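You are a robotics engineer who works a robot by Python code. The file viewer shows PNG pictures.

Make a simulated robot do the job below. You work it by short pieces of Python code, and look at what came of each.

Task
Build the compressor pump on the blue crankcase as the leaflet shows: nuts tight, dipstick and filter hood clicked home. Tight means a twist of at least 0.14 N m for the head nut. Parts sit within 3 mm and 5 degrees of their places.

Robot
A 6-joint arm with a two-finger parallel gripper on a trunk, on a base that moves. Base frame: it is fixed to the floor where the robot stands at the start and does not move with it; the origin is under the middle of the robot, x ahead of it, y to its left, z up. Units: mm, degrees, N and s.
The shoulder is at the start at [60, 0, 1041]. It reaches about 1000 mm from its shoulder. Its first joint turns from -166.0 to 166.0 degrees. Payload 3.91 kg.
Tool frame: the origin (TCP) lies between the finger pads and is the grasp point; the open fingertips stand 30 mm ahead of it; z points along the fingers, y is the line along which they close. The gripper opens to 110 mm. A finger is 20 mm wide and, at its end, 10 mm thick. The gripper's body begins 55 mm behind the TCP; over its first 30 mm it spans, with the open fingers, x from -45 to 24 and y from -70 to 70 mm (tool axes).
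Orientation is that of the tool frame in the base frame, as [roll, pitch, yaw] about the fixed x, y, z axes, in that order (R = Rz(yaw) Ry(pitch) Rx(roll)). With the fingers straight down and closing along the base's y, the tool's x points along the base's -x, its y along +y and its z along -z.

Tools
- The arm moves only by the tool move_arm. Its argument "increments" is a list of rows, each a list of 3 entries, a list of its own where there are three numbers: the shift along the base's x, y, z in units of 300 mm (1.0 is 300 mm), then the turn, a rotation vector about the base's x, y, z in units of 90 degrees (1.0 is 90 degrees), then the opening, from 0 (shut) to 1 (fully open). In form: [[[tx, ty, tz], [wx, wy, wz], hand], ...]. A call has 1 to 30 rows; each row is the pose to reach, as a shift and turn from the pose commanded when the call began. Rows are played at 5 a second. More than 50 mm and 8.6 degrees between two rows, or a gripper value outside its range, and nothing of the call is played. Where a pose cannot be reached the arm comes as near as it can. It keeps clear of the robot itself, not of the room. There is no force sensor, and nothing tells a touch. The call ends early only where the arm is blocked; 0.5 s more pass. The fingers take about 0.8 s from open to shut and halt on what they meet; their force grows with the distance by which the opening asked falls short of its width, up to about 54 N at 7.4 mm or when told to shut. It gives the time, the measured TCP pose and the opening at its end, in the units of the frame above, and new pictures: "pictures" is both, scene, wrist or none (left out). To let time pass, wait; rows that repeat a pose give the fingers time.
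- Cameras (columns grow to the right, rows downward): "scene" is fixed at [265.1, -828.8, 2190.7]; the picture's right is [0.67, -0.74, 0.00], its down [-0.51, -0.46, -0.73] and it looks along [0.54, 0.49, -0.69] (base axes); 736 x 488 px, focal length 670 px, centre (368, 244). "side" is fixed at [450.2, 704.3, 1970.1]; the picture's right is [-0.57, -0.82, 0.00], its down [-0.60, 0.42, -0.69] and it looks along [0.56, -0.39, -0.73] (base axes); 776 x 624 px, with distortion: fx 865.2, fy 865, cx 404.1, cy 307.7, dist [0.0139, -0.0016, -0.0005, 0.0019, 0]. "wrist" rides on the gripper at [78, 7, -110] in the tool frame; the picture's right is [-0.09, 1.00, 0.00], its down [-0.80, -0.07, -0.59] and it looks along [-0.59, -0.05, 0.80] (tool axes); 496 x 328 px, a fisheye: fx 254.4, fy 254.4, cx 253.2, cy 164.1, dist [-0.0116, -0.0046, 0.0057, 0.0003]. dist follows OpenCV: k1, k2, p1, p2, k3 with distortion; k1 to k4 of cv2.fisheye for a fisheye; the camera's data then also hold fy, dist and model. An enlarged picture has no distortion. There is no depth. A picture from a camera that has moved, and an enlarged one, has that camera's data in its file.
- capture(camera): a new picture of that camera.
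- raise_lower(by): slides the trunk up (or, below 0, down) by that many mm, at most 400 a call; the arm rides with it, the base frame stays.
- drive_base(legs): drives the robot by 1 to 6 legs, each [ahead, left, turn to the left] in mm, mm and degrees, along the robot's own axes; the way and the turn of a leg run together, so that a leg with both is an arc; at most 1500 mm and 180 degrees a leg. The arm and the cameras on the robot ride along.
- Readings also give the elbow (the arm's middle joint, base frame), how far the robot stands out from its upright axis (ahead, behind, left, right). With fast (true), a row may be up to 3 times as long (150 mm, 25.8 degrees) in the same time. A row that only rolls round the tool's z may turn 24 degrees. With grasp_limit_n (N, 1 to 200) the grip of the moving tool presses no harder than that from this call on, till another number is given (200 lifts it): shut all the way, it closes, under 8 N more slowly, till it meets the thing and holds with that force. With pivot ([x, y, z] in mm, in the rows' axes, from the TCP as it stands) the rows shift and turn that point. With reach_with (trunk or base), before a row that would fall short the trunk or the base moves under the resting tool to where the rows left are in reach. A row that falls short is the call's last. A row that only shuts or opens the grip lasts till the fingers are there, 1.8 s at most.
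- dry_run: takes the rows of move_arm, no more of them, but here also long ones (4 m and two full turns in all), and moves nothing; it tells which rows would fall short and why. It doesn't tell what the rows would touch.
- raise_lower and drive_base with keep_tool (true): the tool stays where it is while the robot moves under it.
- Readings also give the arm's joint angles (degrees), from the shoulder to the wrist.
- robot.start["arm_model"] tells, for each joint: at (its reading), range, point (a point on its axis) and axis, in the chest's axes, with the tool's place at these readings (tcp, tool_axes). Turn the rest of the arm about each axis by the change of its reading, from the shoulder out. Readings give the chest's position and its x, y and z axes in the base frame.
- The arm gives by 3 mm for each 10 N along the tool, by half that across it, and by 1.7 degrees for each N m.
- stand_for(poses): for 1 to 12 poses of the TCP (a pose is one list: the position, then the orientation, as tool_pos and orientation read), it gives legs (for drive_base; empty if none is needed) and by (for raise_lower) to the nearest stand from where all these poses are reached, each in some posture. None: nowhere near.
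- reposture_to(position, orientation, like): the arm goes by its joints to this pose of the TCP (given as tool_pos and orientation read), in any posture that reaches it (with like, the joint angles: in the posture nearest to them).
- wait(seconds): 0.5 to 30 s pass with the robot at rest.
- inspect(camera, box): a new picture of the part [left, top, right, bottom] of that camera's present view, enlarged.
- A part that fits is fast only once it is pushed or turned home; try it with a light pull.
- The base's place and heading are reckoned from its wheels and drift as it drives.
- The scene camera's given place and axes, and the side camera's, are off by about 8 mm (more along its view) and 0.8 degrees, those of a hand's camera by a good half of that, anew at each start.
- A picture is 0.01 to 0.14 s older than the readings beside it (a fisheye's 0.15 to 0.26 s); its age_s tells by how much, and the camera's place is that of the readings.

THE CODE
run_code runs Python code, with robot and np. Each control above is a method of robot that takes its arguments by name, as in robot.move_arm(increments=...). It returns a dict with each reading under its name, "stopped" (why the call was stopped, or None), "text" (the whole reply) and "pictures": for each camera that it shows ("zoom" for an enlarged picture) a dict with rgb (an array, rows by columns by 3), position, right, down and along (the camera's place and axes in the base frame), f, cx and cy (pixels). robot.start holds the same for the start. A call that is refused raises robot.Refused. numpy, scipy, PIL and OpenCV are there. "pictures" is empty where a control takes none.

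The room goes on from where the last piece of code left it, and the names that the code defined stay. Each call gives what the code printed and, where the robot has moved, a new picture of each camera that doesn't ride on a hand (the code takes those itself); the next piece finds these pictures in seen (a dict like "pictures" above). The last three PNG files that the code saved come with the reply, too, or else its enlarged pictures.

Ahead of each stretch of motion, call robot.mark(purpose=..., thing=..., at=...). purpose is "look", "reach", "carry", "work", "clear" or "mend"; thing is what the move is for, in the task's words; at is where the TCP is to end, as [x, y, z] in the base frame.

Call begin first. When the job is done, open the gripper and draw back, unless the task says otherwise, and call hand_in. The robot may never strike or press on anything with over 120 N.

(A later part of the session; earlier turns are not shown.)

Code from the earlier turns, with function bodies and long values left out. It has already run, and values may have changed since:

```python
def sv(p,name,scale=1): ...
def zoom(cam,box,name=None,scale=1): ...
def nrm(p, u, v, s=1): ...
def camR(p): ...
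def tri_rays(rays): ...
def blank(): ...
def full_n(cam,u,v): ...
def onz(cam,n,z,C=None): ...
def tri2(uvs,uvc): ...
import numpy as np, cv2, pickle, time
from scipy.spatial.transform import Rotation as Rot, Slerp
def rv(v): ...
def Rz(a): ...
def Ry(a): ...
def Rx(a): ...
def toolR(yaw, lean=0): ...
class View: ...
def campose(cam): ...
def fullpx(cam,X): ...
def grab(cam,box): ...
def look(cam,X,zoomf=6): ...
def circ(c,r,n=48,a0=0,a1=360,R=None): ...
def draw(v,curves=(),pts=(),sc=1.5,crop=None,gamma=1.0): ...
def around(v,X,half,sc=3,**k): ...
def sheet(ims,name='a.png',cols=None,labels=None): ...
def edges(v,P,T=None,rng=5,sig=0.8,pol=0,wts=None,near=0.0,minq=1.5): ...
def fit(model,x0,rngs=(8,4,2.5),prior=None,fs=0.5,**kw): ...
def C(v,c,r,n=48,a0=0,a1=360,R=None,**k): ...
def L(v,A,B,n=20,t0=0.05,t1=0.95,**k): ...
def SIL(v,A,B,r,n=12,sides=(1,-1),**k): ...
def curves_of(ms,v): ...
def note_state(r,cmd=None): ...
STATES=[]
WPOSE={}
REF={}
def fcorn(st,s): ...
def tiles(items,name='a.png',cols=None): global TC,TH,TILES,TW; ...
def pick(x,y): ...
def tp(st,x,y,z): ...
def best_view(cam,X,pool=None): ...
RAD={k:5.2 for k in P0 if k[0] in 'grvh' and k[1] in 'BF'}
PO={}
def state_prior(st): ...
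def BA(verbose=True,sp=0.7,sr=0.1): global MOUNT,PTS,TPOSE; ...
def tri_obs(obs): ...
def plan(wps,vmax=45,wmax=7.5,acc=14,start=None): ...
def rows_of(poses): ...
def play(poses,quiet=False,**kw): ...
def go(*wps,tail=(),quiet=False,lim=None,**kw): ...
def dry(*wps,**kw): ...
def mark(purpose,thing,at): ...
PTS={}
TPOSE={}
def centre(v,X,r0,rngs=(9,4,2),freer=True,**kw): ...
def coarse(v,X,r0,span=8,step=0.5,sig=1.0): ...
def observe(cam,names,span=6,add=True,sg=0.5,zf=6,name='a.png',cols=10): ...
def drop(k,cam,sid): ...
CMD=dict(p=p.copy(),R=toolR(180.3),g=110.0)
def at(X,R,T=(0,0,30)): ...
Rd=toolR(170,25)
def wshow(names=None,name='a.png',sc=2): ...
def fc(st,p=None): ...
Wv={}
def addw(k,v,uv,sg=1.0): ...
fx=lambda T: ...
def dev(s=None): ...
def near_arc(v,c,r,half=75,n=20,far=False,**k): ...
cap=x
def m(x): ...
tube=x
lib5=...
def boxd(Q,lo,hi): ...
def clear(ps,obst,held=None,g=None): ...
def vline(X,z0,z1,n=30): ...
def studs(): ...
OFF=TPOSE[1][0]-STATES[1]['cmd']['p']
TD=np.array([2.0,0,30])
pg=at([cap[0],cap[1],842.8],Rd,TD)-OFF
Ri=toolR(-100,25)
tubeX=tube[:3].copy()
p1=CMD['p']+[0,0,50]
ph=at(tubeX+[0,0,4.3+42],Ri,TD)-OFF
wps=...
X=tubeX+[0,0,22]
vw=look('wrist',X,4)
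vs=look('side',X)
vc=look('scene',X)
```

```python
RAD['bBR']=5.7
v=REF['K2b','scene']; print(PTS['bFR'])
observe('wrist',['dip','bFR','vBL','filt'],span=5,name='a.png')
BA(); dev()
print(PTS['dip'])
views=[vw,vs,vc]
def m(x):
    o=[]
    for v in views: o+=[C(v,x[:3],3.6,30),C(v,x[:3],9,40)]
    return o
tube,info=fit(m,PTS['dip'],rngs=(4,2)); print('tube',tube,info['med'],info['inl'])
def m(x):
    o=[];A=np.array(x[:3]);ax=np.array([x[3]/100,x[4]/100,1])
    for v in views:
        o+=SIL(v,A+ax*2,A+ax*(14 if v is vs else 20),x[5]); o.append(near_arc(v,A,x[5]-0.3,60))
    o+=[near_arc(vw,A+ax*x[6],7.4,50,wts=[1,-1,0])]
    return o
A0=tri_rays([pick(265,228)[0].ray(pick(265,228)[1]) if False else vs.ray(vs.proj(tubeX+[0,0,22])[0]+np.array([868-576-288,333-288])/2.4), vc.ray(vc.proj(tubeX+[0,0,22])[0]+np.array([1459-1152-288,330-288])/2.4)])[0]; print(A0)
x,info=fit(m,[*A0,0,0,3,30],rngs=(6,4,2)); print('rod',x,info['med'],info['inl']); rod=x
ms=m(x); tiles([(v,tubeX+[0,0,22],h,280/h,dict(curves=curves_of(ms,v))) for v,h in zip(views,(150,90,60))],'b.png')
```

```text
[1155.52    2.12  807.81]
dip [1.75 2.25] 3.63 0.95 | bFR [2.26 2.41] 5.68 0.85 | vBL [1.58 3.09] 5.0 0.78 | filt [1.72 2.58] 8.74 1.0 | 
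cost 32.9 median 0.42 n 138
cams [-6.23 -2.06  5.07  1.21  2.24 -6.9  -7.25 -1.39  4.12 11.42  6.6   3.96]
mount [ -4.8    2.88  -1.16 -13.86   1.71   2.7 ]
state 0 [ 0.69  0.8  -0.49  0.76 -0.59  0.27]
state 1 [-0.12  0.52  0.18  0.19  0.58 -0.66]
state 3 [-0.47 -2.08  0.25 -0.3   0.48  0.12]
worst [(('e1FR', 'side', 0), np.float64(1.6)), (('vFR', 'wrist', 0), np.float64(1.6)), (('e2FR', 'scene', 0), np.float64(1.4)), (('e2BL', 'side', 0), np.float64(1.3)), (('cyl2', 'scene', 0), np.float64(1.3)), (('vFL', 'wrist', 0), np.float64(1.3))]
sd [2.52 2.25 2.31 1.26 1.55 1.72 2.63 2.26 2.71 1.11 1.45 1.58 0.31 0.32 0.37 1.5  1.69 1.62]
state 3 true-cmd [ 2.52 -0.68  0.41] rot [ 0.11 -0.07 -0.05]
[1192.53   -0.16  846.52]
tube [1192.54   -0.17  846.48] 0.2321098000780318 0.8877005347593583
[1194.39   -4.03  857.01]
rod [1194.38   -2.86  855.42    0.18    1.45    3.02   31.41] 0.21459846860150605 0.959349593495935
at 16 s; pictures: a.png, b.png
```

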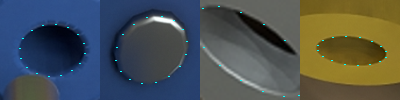

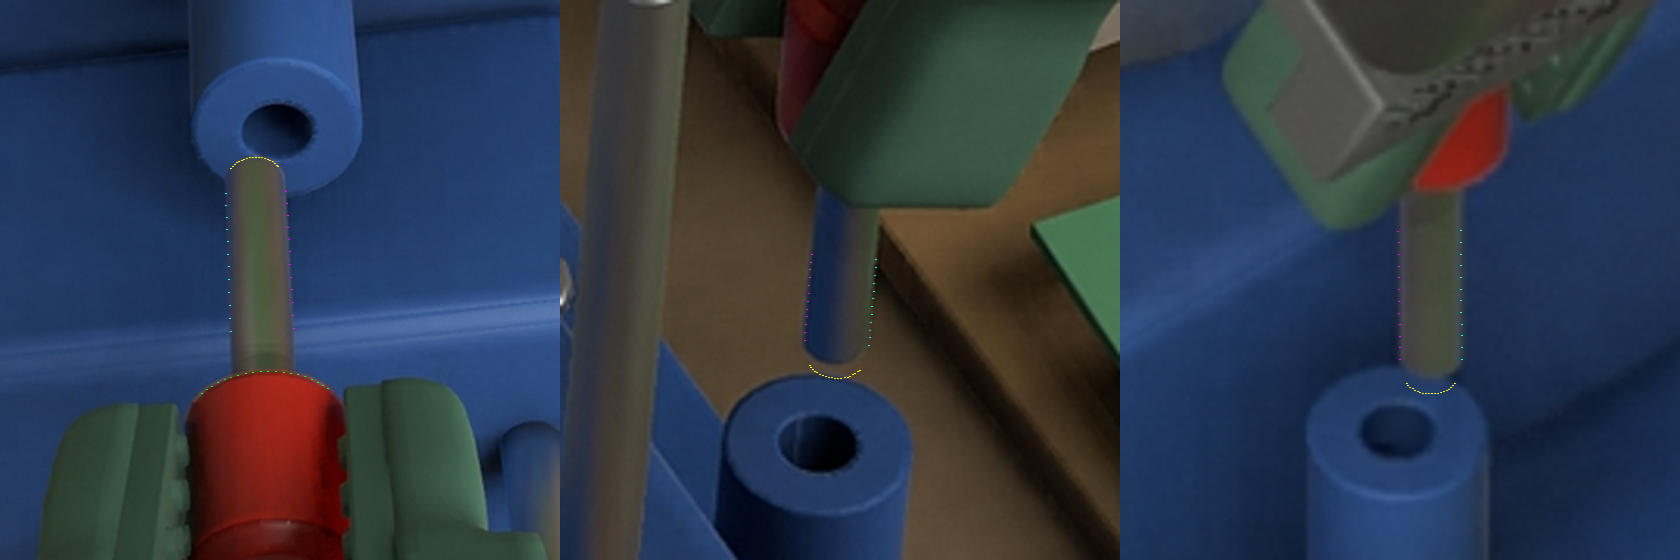

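```python
X=tubeX+[0,0,22]
vw2=look('wrist',X,4); vs2=look('side',X); vc2=look('scene',X)
for a,b in ((vw,vw2),(vs,vs2),(vc,vc2)): print(a.f,a.cx,a.cy,b.f,b.cx,b.cy,a.o0,b.o0)
views=[vw2,vs2,vc2]
A=np.array(rod[:3])
def m(x):
    o=[];A=np.array([x[0],x[1],857]);ax=np.array([x[2]/100,x[3]/100,1])
    for v in views: o+=SIL(v,A+ax*2,A+ax*(14 if v is vs2 else 20),x[4])
    return o
x,info=fit(m,[*A[:2],0,0,3],rngs=(6,4,2)); print('rod',x,info['med'],info['inl']); rod=x
for v in views:
    y,info=fit(lambda y:[near_arc(v,[x[0],x[1],y[0]],2.8,50)],[857],rngs=(8,4,2))
    y2,info=fit(lambda y:[near_arc(v,[x[0]+.3*x[2],x[1]+.3*x[3],y[0]],7.4,40,wts=[1,-1,0])],[888],rngs=(8,4,2))
    y3,info=fit(lambda y:[C(v,[y[0],y[1],846.5],3.6,30),C(v,[y[0],y[1],846.5],9,40)],tube[:2],rngs=(6,4,2))
    print(v.cam,y,y2,y3)
ms=m(x); tiles([(v,tubeX+[0,0,22],h,280/h,dict(curves=curves_of(ms,v)+[circ(tube,3.6),circ(tube,9),circ([x[0],x[1],857],3)])) for v,h in zip(views,(150,90,60))],'b.png')
```

```text
927.9 265.3 524.0 929.6 273.9 516.7 [1166.5 -126.5  986.6] [1166.5 -126.5  986.6]
5171.3 -95.0 258.4 5211.5 -101.7 258.0 [ 450.2  704.3 1970.1] [ 450.2  704.3 1970.1]
4011.4 281.2 -4.3 4038.9 277.6 -6.0 [ 265.1 -828.8 2190.7] [ 265.1 -828.8 2190.7]
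rod [1194.43   -2.71   -0.06    0.3     3.03] 0.15584021713497231 1.0
wrist [855.31] [887.] [1192.46   -0.27]
side [857.46] [886.73] [1192.61   -0.1 ]
scene [857.65] [888.9] [1192.45   -0.27]
at 16 s; pictures: b.png
```

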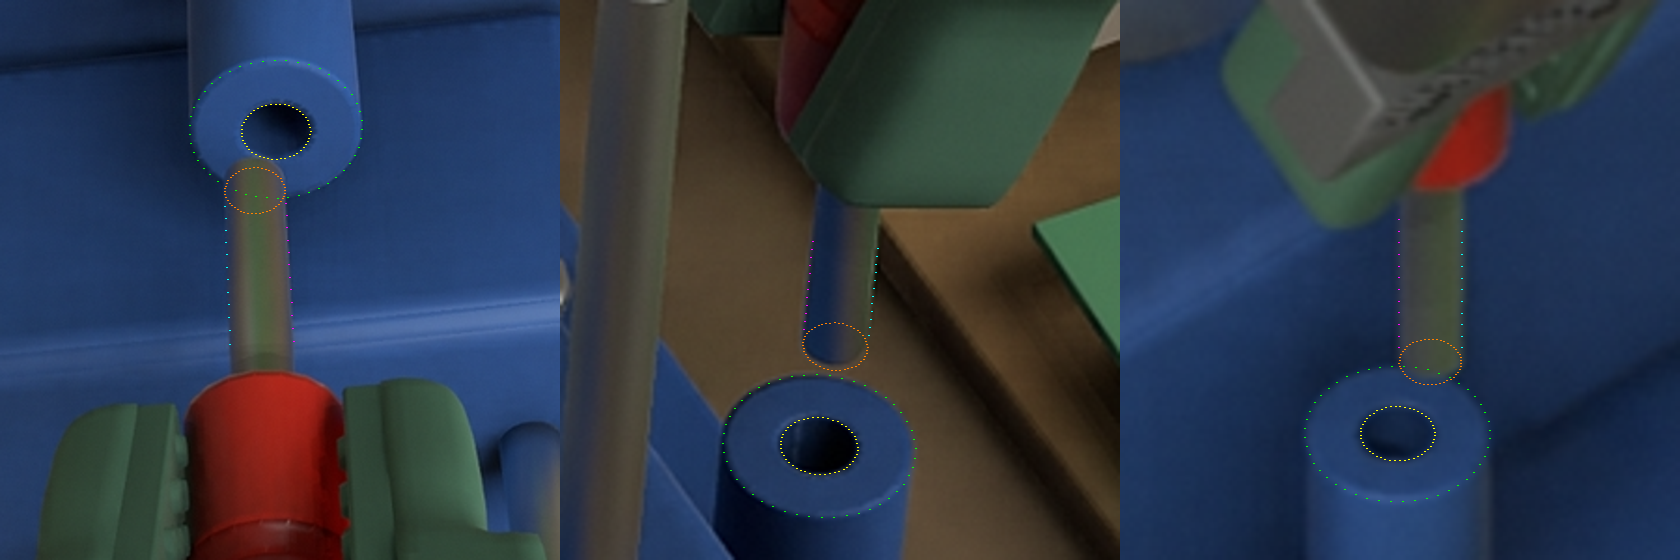

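```python
def settle(s=0.5):
    r=robot.wait(seconds=s); note_state(r,dict(CMD)); st=STATES[-1]
    print('sid',len(STATES)-1,'t',r['t'],'p-cmd',st['p']-CMD['p'],'rot',Rot.from_matrix(st['R']@CMD['R'].T).as_rotvec()*57.3,'g',st['g'])
    return r
settle()
observe('wrist',['dip','bFR','filt'],span=5,name=None)
BA(); dev(3);dev()
X=tubeX+[0,0,22]
vw2=look('wrist',X,4); vs2=look('side',X); vc2=look('scene',X)
views=[vw2,vs2,vc2]
x,info=fit(m,[*A[:2],0,0,3],rngs=(8,4,2)); print('rod',x,info['med'],info['inl']); rod=x
for v in views:
    y,info=fit(lambda y:[near_arc(v,[x[0],x[1],y[0]],2.8,50)],[857],rngs=(8,4,2))
    y2,info=fit(lambda y:[near_arc(v,[x[0]+.3*x[2],x[1]+.3*x[3],y[0]],7.4,40,wts=[1,-1,0])],[888],rngs=(8,4,2))
    y3,info=fit(lambda y:[C(v,[y[0],y[1],846.5],3.6,30),C(v,[y[0],y[1],846.5],9,40)],tube[:2],rngs=(6,4,2))
    print(v.cam,y,y2,y3)
ms=m(x); tiles([(v,tubeX+[0,0,22],h,200/h,dict(curves=curves_of(ms,v)+[circ(tube,3.6),circ(tube,9),circ([x[0],x[1],857],3)])) for v,h in zip(views,(150,90,60))],'b.png')
```

```text
sid 4 t 16.6 p-cmd [1.65 1.51 0.63] rot [ 0.1  -0.02 -0.1 ] g 13.3
dip [ 1.22 -0.46] 3.63 0.95 | bFR [ 1.58 -0.23] 5.67 0.8 | filt [ 0.85 -0.21] 8.72 1.0 | 
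cost 33.3 median 0.44 n 141
cams [-6.07 -1.96  5.06  1.22  2.38 -6.85 -6.91 -1.43  3.98 11.55  6.74  4.08]
mount [ -4.81   2.87  -1.22 -13.95   1.92   2.62]
state 0 [ 0.77  0.94 -0.59  0.75 -0.63  0.27]
state 1 [-0.1   0.66  0.1   0.24  0.56 -0.65]
state 3 [-0.45 -1.83  0.11 -0.1   0.42  0.05]
state 4 [-0.09 -0.25  0.29 -0.28  0.06  0.1 ]
worst [(('e1FR', 'side', 0), np.float64(1.6)), (('vFR', 'wrist', 0), np.float64(1.6)), (('e2FR', 'scene', 0), np.float64(1.4)), (('e2BL', 'side', 0), np.float64(1.3)), (('cyl2', 'scene', 0), np.float64(1.3)), (('vFL', 'wrist', 0), np.float64(1.3))]
sd [2.51 2.26 2.33 1.25 1.51 1.72 2.57 2.29 2.7  1.08 1.41 1.57 0.31 0.31 0.35 1.45 1.64 1.59]
state 3 true-cmd [ 2.54 -0.44  0.28] rot [ 0.12 -0.08 -0.05]
state 4 true-cmd [2.8  1.05 0.43] rot [ 0.12 -0.1  -0.05]
rod [1194.35   -2.48    0.01    0.02    3.  ] 0.21373873238929636 1.0
wrist [857.03] [888.42] [1192.46   -0.16]
side [857.43] [886.62] [1192.56    0.14]
scene [857.6] [888.86] [1192.4    -0.14]
at 17 s; pictures: scene, side, b.png
```

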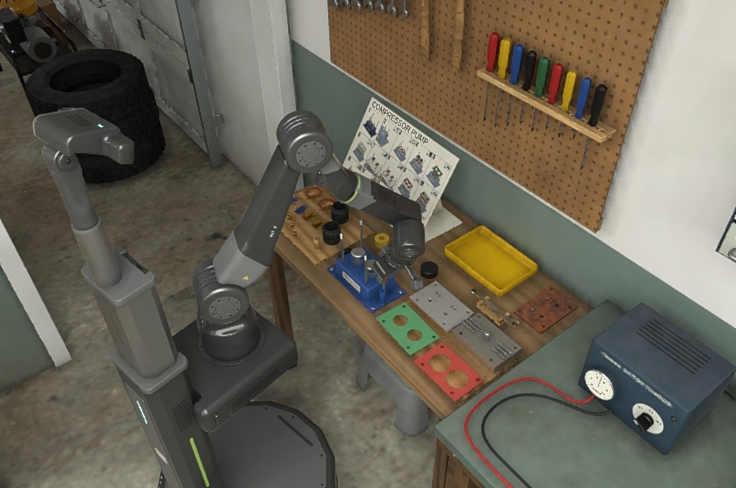

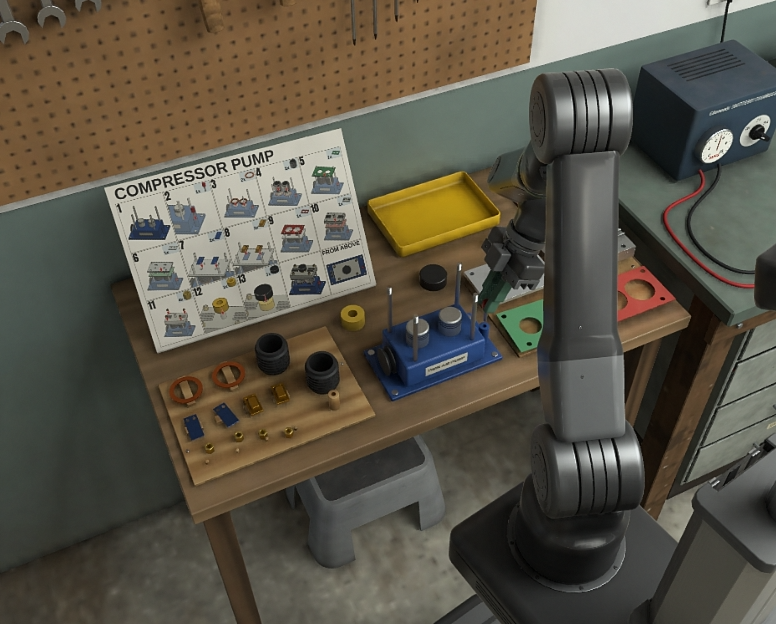

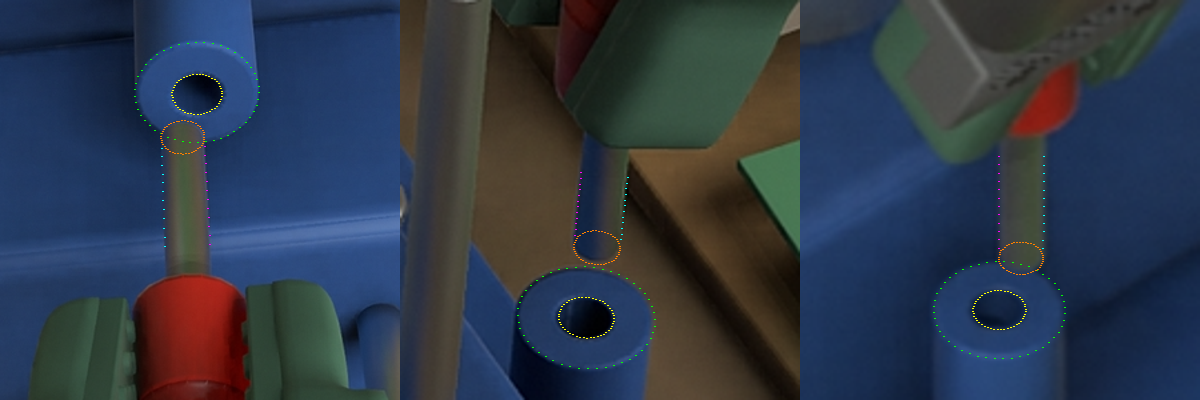

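```python
for k in PO: drop(k,'wrist',3)
WPOSE.pop(3,None)
d=np.array([1192.48-rod[0],-0.05-rod[1],-8.5])
mark('carry','dipstick',CMD['p']+d)
go(dict(p=CMD['p']+d,v=5)); settle()
observe('wrist',['dip','bFR','filt'],span=4,name=None)
BA(False); dev()
X=tubeX+[0,0,15]
vw2=look('wrist',X,4); vs2=look('side',X); vc2=look('scene',X)
views=[vw2,vs2,vc2]
def m(x):
    o=[];A=np.array([x[0],x[1],849]);ax=np.array([0,0,1])
    for v in views: o+=SIL(v,A+ax*4,A+ax*(14 if v is vs2 else 20),3.0)
    return o
x,info=fit(m,[1192.48,-0.05],rngs=(6,4,2)); print('rod',x,info['med'],info['inl'],PTS['dip']); rod=x
ms=m(x); tiles([(v,tubeX+[0,0,12],h,200/h,dict(curves=curves_of(ms,v)+[circ(PTS['dip'],3.6),circ(PTS['dip'],9),circ([x[0],x[1],848.8],3)])) for v,h in zip(views,(100,60,45))],'b.png')
```

```text
sid 5 t 17.4 rows 2 p [1189.5   -9.2  912.1] p-cmd [ 1.62  1.68 -0.07] rot [ 0.1  -0.02 -0.1 ] g 13.3 q [28.4, 40.2, 0.0, 92.4, 28.2, 58.9, -125.1] chest z 1042.6
sid 6 t 17.9 p-cmd [1.62 1.58 0.03] rot [ 0.1  -0.02 -0.1 ] g 13.3
dip [0.86 0.67] 3.73 0.85 | bFR [1.08 0.77] 5.67 0.74 | filt [0.13 1.09] 8.74 1.0 | 
state 6 true-cmd [ 2.01  0.15 -0.41] rot [ 0.15 -0.09 -0.05]
rod [1191.64   -1.11] 0.11146987178516526 0.9861111111111112 [1192.43   -0.12  846.48]
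at 18 s; pictures: scene, side, b.png
```

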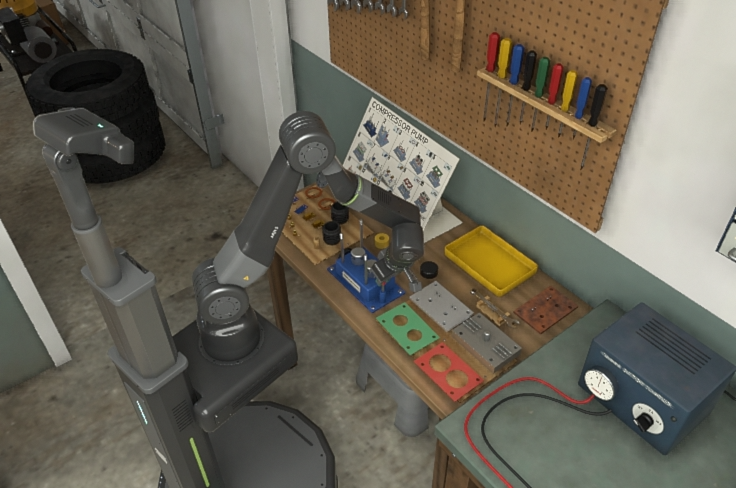

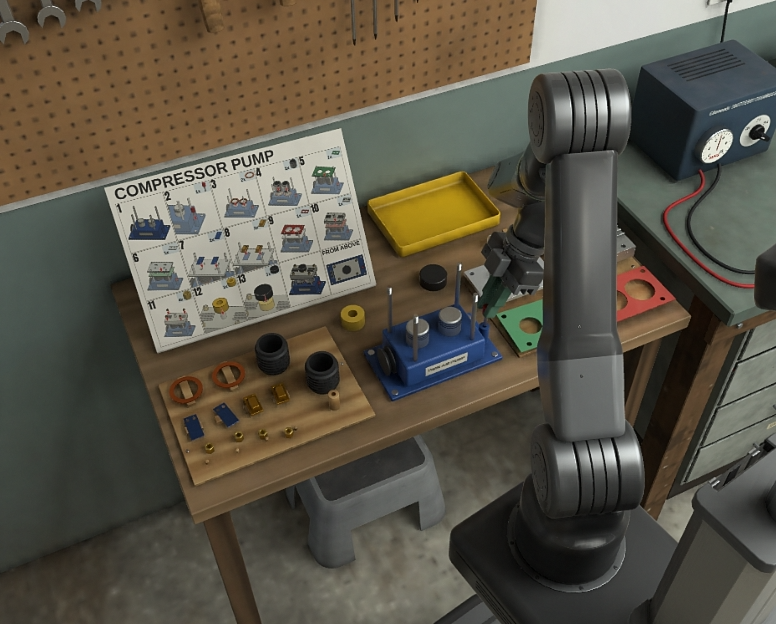

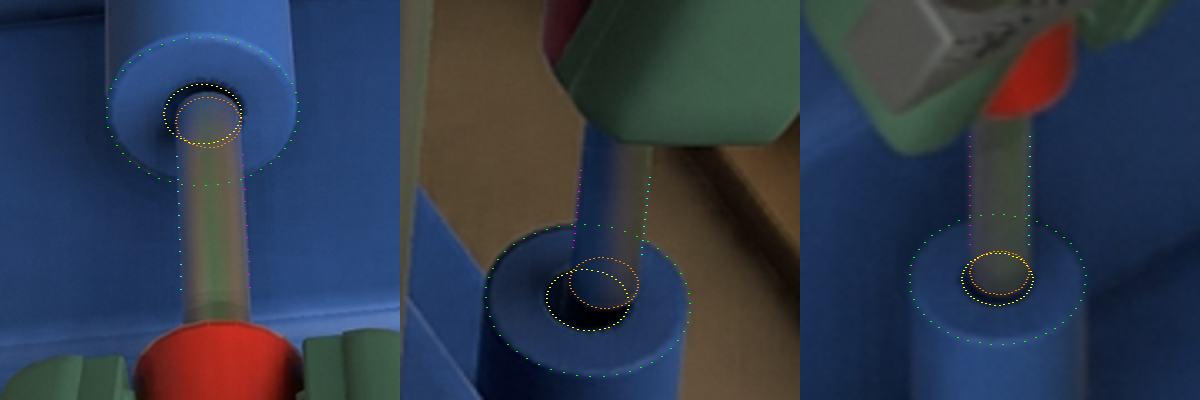

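```python
d=np.array([0.8,1.0,0])
go(dict(p=CMD['p']+d,v=5)); settle()
def rodfit(z0=849):
    global views
    X=np.array([*tubeX[:2],z0+12])
    views=[look('wrist',X,4),look('side',X),look('scene',X)]
    def m(x):
        o=[];A=np.array([x[0],x[1],z0]);ax=np.array([0,0,1])
        for v in views[1:]: o+=SIL(v,A+ax*4,A+ax*(14 if v.cam=='side' else 20),3.0)
        return o
    x,info=fit(m,[1192.48,-0.05],rngs=(6,4,2)); print('rod',x,info['med'],info['inl'],PTS['dip'])
    ms=m(x); tiles([(v,tubeX+[0,0,12],h,200/h,dict(curves=curves_of(ms,v))) for v,h in zip(views,(100,60,45))],'b.png')
    return x
rod=rodfit()
```

```text
sid 7 t 18.3 rows 1 p [1190.2   -8.8  912.6] p-cmd [1.52 1.08 0.43] rot [ 0.   0.  -0.1] g 13.3 q [28.2, 40.1, 0.0, 92.4, 28.2, 58.9, -125.0] chest z 1042.6
sid 8 t 18.8 p-cmd [1.52 0.98 0.53] rot [ 0.1  -0.02 -0.1 ] g 13.3
rod [1192.      0.27] 0.16862797887286163 0.9791666666666666 [1192.43   -0.12  846.48]
at 19 s; pictures: scene, side, b.png
```

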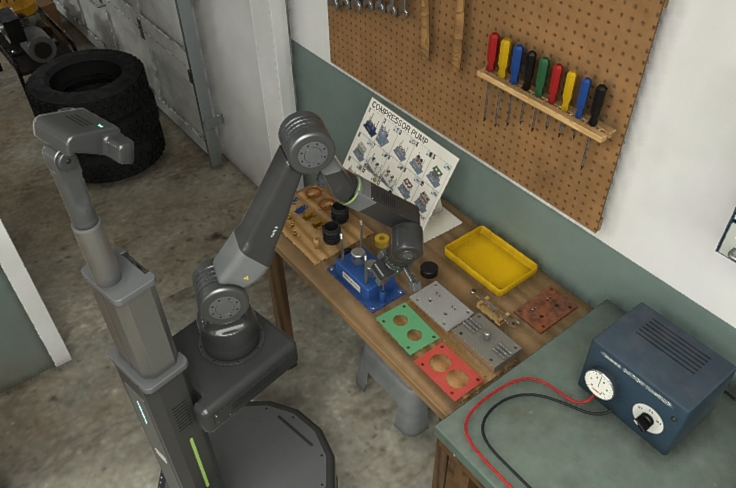

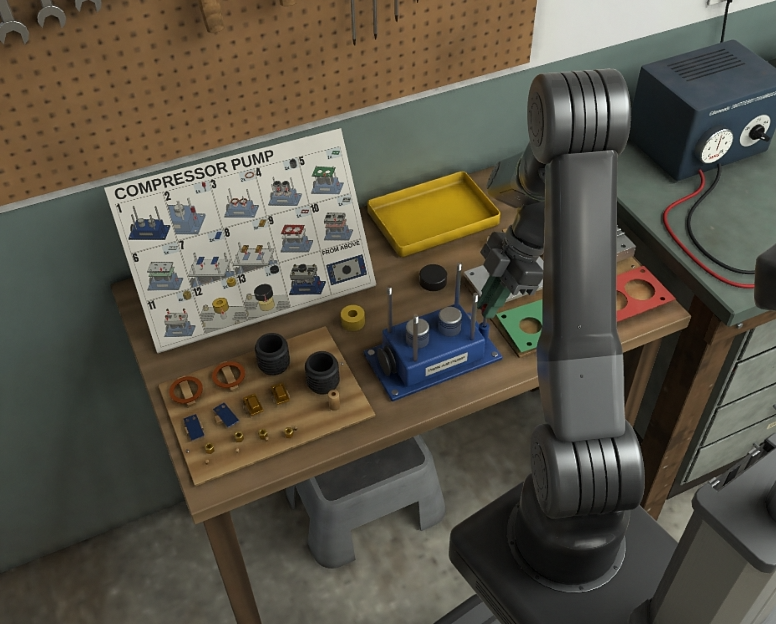

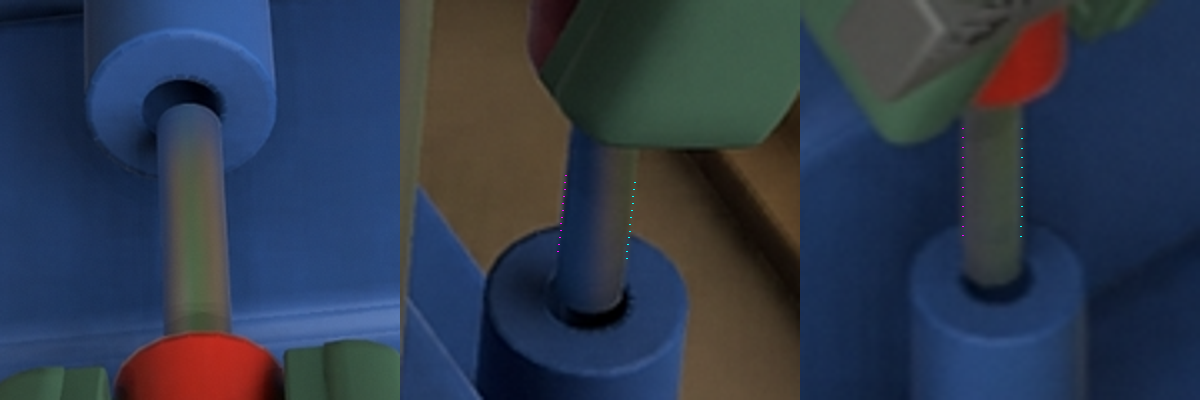

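```python
mark('work','dipstick',CMD['p']+[0.4,-0.2,-38])
z0=STATES[-1]['p'][2]-CMD['p'][2]
go(dict(p=CMD['p']+[0.4,-0.2,-8],v=4))
if STATES[-1]['p'][2]-CMD['p'][2]-z0<1.5:
    go(dict(p=CMD['p']+[0,0,-20],v=10),dict(p=CMD['p']+[0,0,-29.5],v=4)); settle()
X=tubeX+[0,0,5]
views=[look('wrist',X,4),look('side',X),look('scene',X)]
tiles([(v,X,h,200/h) for v,h in zip(views,(100,60,45))],'b.png')
```

```text
sid 9 t 19.8 rows 3 p [1190.1   -9.2  904.5] p-cmd [1.02 0.88 0.33] rot [ 0.   0.  -0.1] g 13.3 q [28.2, 41.1, 0.0, 92.7, 28.5, 57.7, -125.6] chest z 1042.6
sid 10 t 20.9 rows 5 p [1189.8   -9.   879.8] p-cmd [0.72 1.08 5.13] rot [ 0.28 -0.14 -0.14] g 13.3 q [28.4, 44.2, 0.0, 92.6, 29.7, 55.1, -127.7] chest z 1042.9
sid 11 t 21.4 p-cmd [0.72 1.08 5.13] rot [ 0.28 -0.14 -0.14] g 13.3
at 21 s; pictures: scene, side, b.png
```

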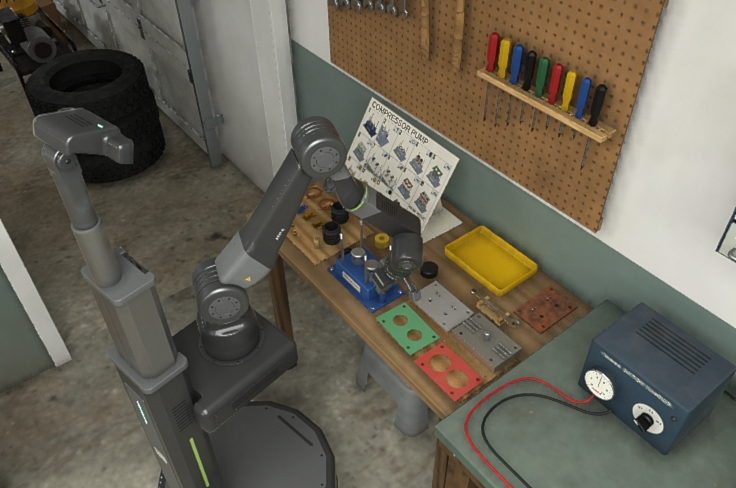

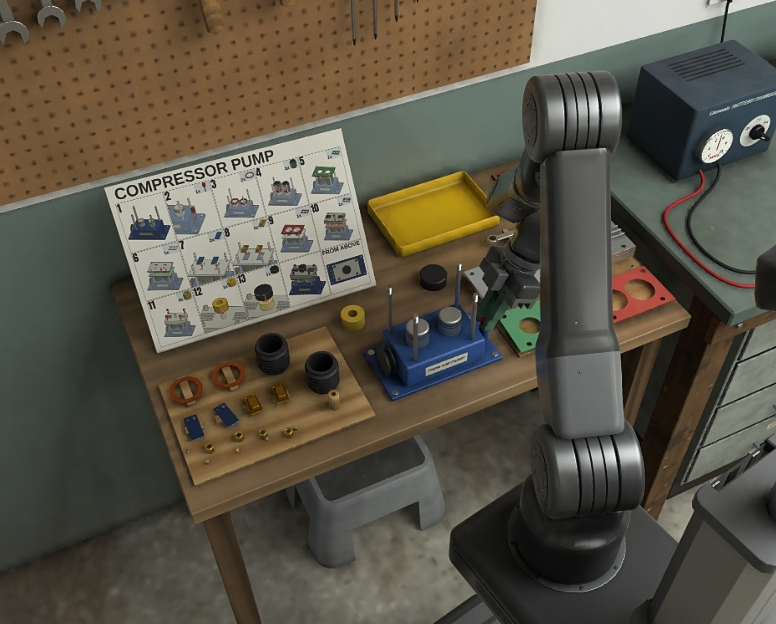

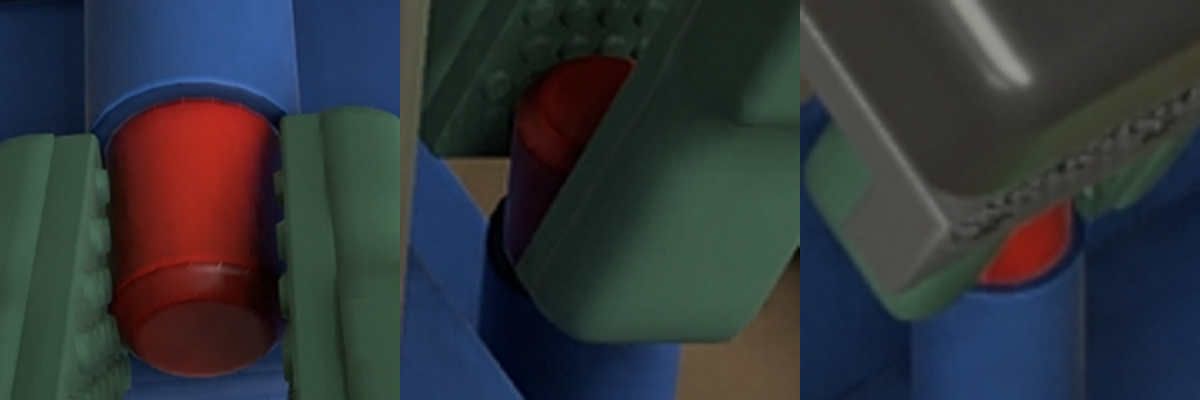

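```python
def capgap():
    X=tubeX+[0,0,5]; vs_=[look('wrist',X,4),look('scene',X)]
    for v in vs_:
        c,_=fit(lambda y:[near_arc(v,[y[0],y[1],846.5],9,50)],PTS['dip'][:2],rngs=(5,3,2),prior=lambda y:(y-PTS['dip'][:2])*0.3)
        y2,info=fit(lambda y:[near_arc(v,[c[0],c[1],y[0]],7.4,30,wts=[1,-1,0])],[847],rngs=(8,4,2)); print(v.cam,'cap bottom above tube',y2-846.5,c)
    return [(v,X,h,150/h) for v,h in zip(vs_,(100,45))]
t1=capgap()
mark('work','dipstick',CMD['p']+[0,0,6.7])
go(dict(p=CMD['p']+[0,0,6.7],v=3)); settle()
t2=capgap(); tiles(t1+t2,'b.png')
```

```text
wrist cap bottom above tube [0.27] [1193.07   -0.8 ]
scene cap bottom above tube [-0.86] [1191.89    1.75]
sid 12 t 22.4 rows 3 p [1189.6   -8.7  883.4] p-cmd [0.52 1.38 2.03] rot [ 0.08 -0.11 -0.04] g 13.3 q [28.3, 43.7, 0.0, 92.8, 29.4, 55.3, -127.3] chest z 1042.5
sid 13 t 22.9 p-cmd [0.72 1.38 1.83] rot [ 0.08 -0.11 -0.04] g 13.3
wrist cap bottom above tube [0.5] [1192.74    0.05]
scene cap bottom above tube [2.33] [1193.07    0.21]
at 23 s; pictures: scene, side, b.png
```

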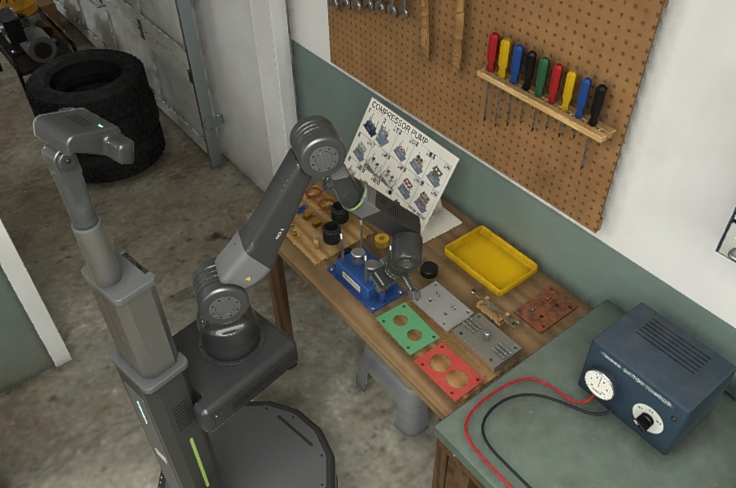

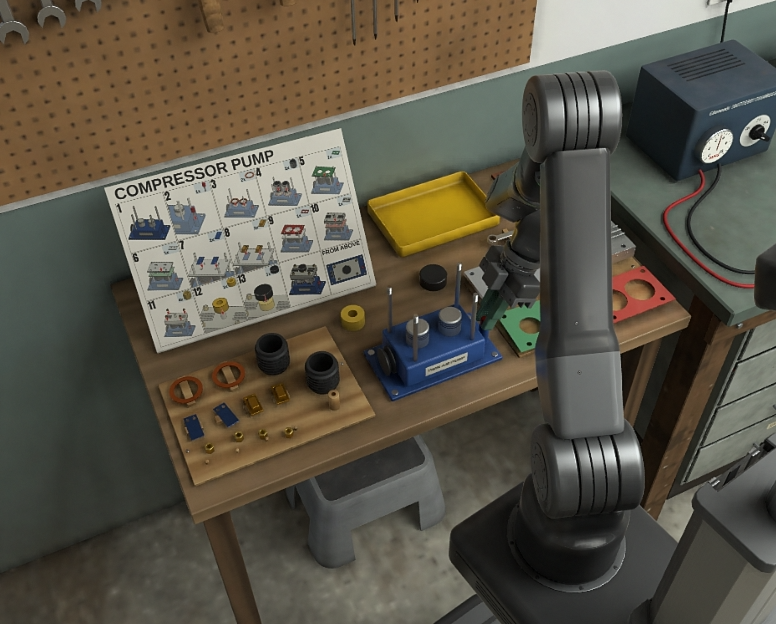

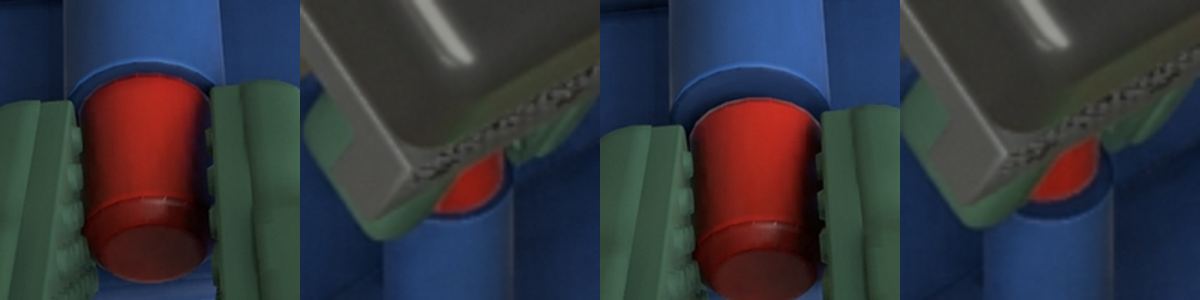

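```python
def toz(z,v=3,**k):
    return go(dict(p=[CMD['p'][0],CMD['p'][1],z],v=v),quiet=True,**k)
def zs_(zl,v=3):
    for z in zl:
        toz(z,v); st=STATES[-1]; print('cmd %.1f  z %.1f  give %.1f'%(z,st['p'][2],st['p'][2]-z),(st['p']-CMD['p'])[:2],st['g'])
mark('work','dipstick',[*CMD['p'][:2],870])
zs_([887,878,874.5,870])
settle(); t1=capgap(); tiles(t1,'b.png')
```

```text
cmd 887.0  z 887.5  give 0.5 [-0.18  1.88] 13.3
cmd 878.0  z 880.5  give 2.5 [0.42 0.38] 13.3
cmd 874.5  z 880.4  give 5.9 [0.42 0.28] 13.3
cmd 870.0  z 880.4  give 10.4 [0.32 0.18] 13.3
sid 18 t 26.5 p-cmd [ 0.32  0.18 10.4 ] rot [ 0.45 -0.35 -0.13] g 13.3
wrist cap bottom above tube [0.23] [1193.24   -1.15]
scene cap bottom above tube [-1.15] [1192.24    1.73]
at 27 s; pictures: scene, side, b.png
```

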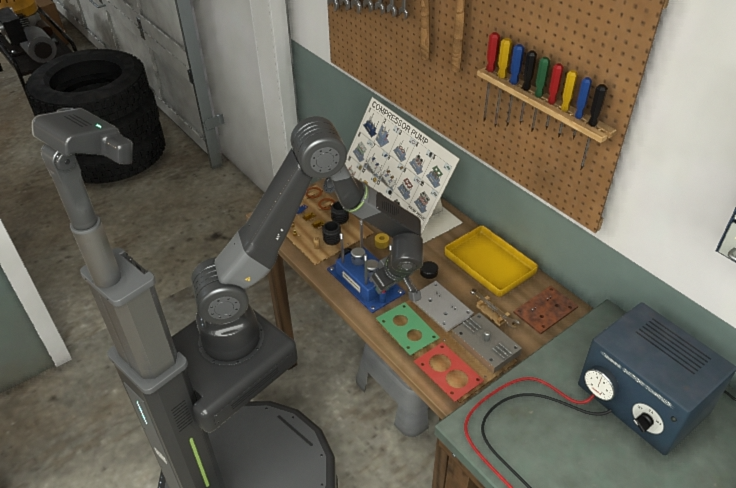

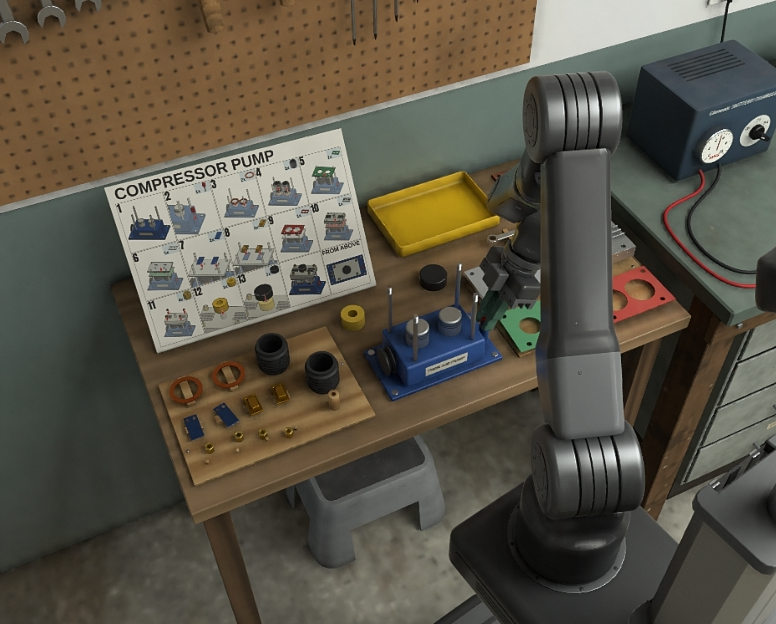

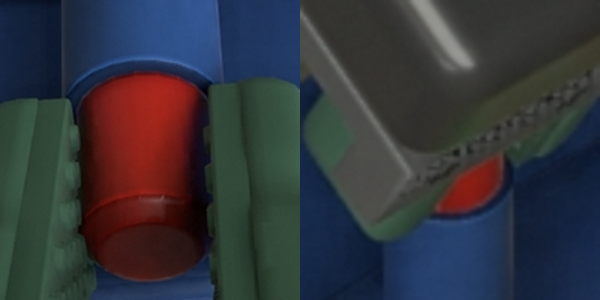

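```python
mark('work','dipstick',[*CMD['p'][:2],880.5])
zs_([880.5]); settle(); t1=capgap(); tiles(t1,'b.png')
```

```text
cmd 880.5  z 880.4  give -0.1 [0.32 0.38] 13.3
sid 20 t 28.0 p-cmd [ 0.32  0.38 -0.1 ] rot [ 0.07 -0.2  -0.08] g 13.3
wrist cap bottom above tube [0.35] [1192.5     0.44]
scene cap bottom above tube [-0.88] [1191.75    1.8 ]
at 28 s; pictures: scene, side, b.png
```

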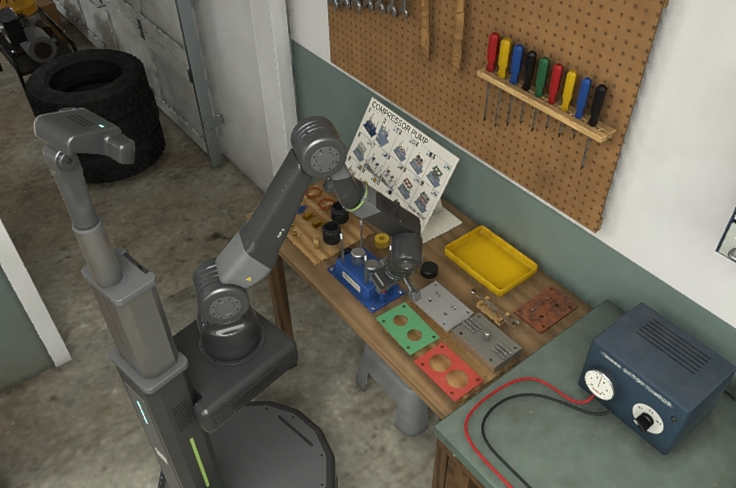

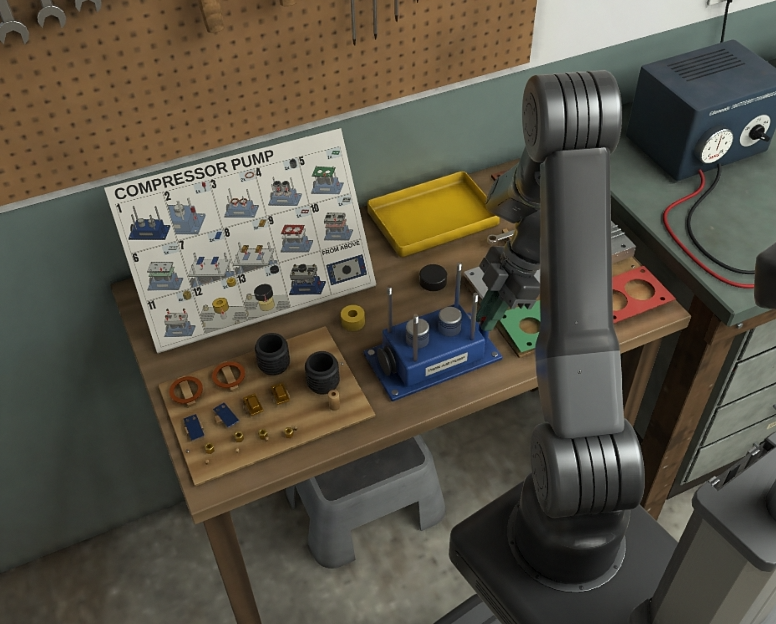

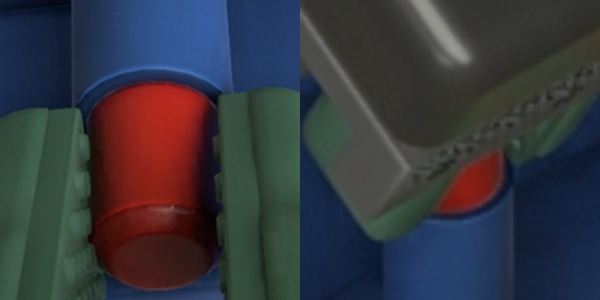

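```python
PTSb=dict(PTS)
items=[]
# studs
STUD={}
for k in ('sBL','sFL','sBR','sFR'):
    X=PTS[k]; vs_=[REF['s1'],REF['c1'],REF['K3' if k[2]=='L' else 'K4','side'],REF['K3b' if k[2]=='L' else 'K4b','scene']]
    m=lambda x:sum([SIL(v,[x[0],x[1],930],[x[0],x[1],952],x[2],14) for v in vs_],[])
    x,info=fit(m,[X[0],X[1],4],rngs=(4,2)); STUD[k]=x[:2]; print(k,x,X,round(info['med'],2),round(info['inl'],2))
PIS={}
for k in ('pL','pR'):
    X=PTS[k]; vs_=[REF['s1'],REF['c1'],REF['K1' if k=='pL' else 'K2','side'],REF['K1b' if k=='pL' else 'K2b','scene']]
    def m(x):
        o=[]
        for v in vs_: o+=SIL(v,[x[0],x[1],x[3]+3],[x[0],x[1],885],x[2],14)+[near_arc(v,[x[0],x[1],x[3]],x[2],70),near_arc(v,[x[0],x[1],x[4]],x[2]-2,60,far=True)]
        return o
    x,info=fit(m,[X[0],X[1],19.5,858,X[2]],rngs=(8,4,2)); PIS[k]=x; print(k,x,X,round(info['med'],2),round(info['inl'],2))
    ms=m(x); items+=[(v,X-[0,0,15],h,170/h,dict(curves=curves_of(ms,v))) for v,h in zip(vs_[2:],(120,80))]
RING={}
for k in ('ring1','ring2'):
    X=PTS[k]; vs_=[REF['L1','side'],REF['c2'],Wv['ret'] if k=='ring2' else Wv['reed']]
    def m(x):
        o=[]
        for v in vs_[:2]:
            kw=dict(wts=[1,-1.3,0])
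            o+=[near_arc(v,x[:3],x[3],85,far=True,**kw),near_arc(v,x[:3]-[0,0,x[5]],x[3],85,**kw),near_arc(v,x[:3],x[4],85,**kw),near_arc(v,x[:3]-[0,0,x[5]],x[4],85,far=True,**kw)]
        return o
    x,info=fit(m,[*X,28.7,21,1.5],rngs=(6,4,2)); RING[k]=x; print(k,x,X,round(info['med'],2),round(info['inl'],2))
    ms=m(x); items+=[(v,X,h,170/h,dict(curves=curves_of(ms,v))) for v,h in zip(vs_[:2],(125,70))]
tiles(items,'a.png',4)
```

```text
sBL [1268.31  148.63    3.8 ] [1268.57  148.52  968.8 ] 0.15 0.98
sFL [1191.44  150.47    3.87] [1191.94  150.52  968.79] 0.16 0.98
sBR [1246.66   20.31    3.85] [1246.53   20.29  968.77] 0.15 0.99
sFR [1173.53   43.84    3.92] [1174.21   43.63  968.8 ] 0.12 0.97
pL [1225.03  121.5    19.43  859.02  894.88] [1225.51  121.16  894.29] 0.41 0.79
pR [1214.1    59.88   18.78  859.16  896.01] [1215.34   60.1   894.27] 0.41 0.75
ring1 [1392.53  482.75  814.49   27.85   20.43    2.1 ] [1392.37  482.77  813.66] 0.16 1.0
ring2 [1380.13  408.74  814.46   27.86   20.46    2.12] [1379.78  409.07  813.68] 0.17 0.99
at 28 s; pictures: a.png
```

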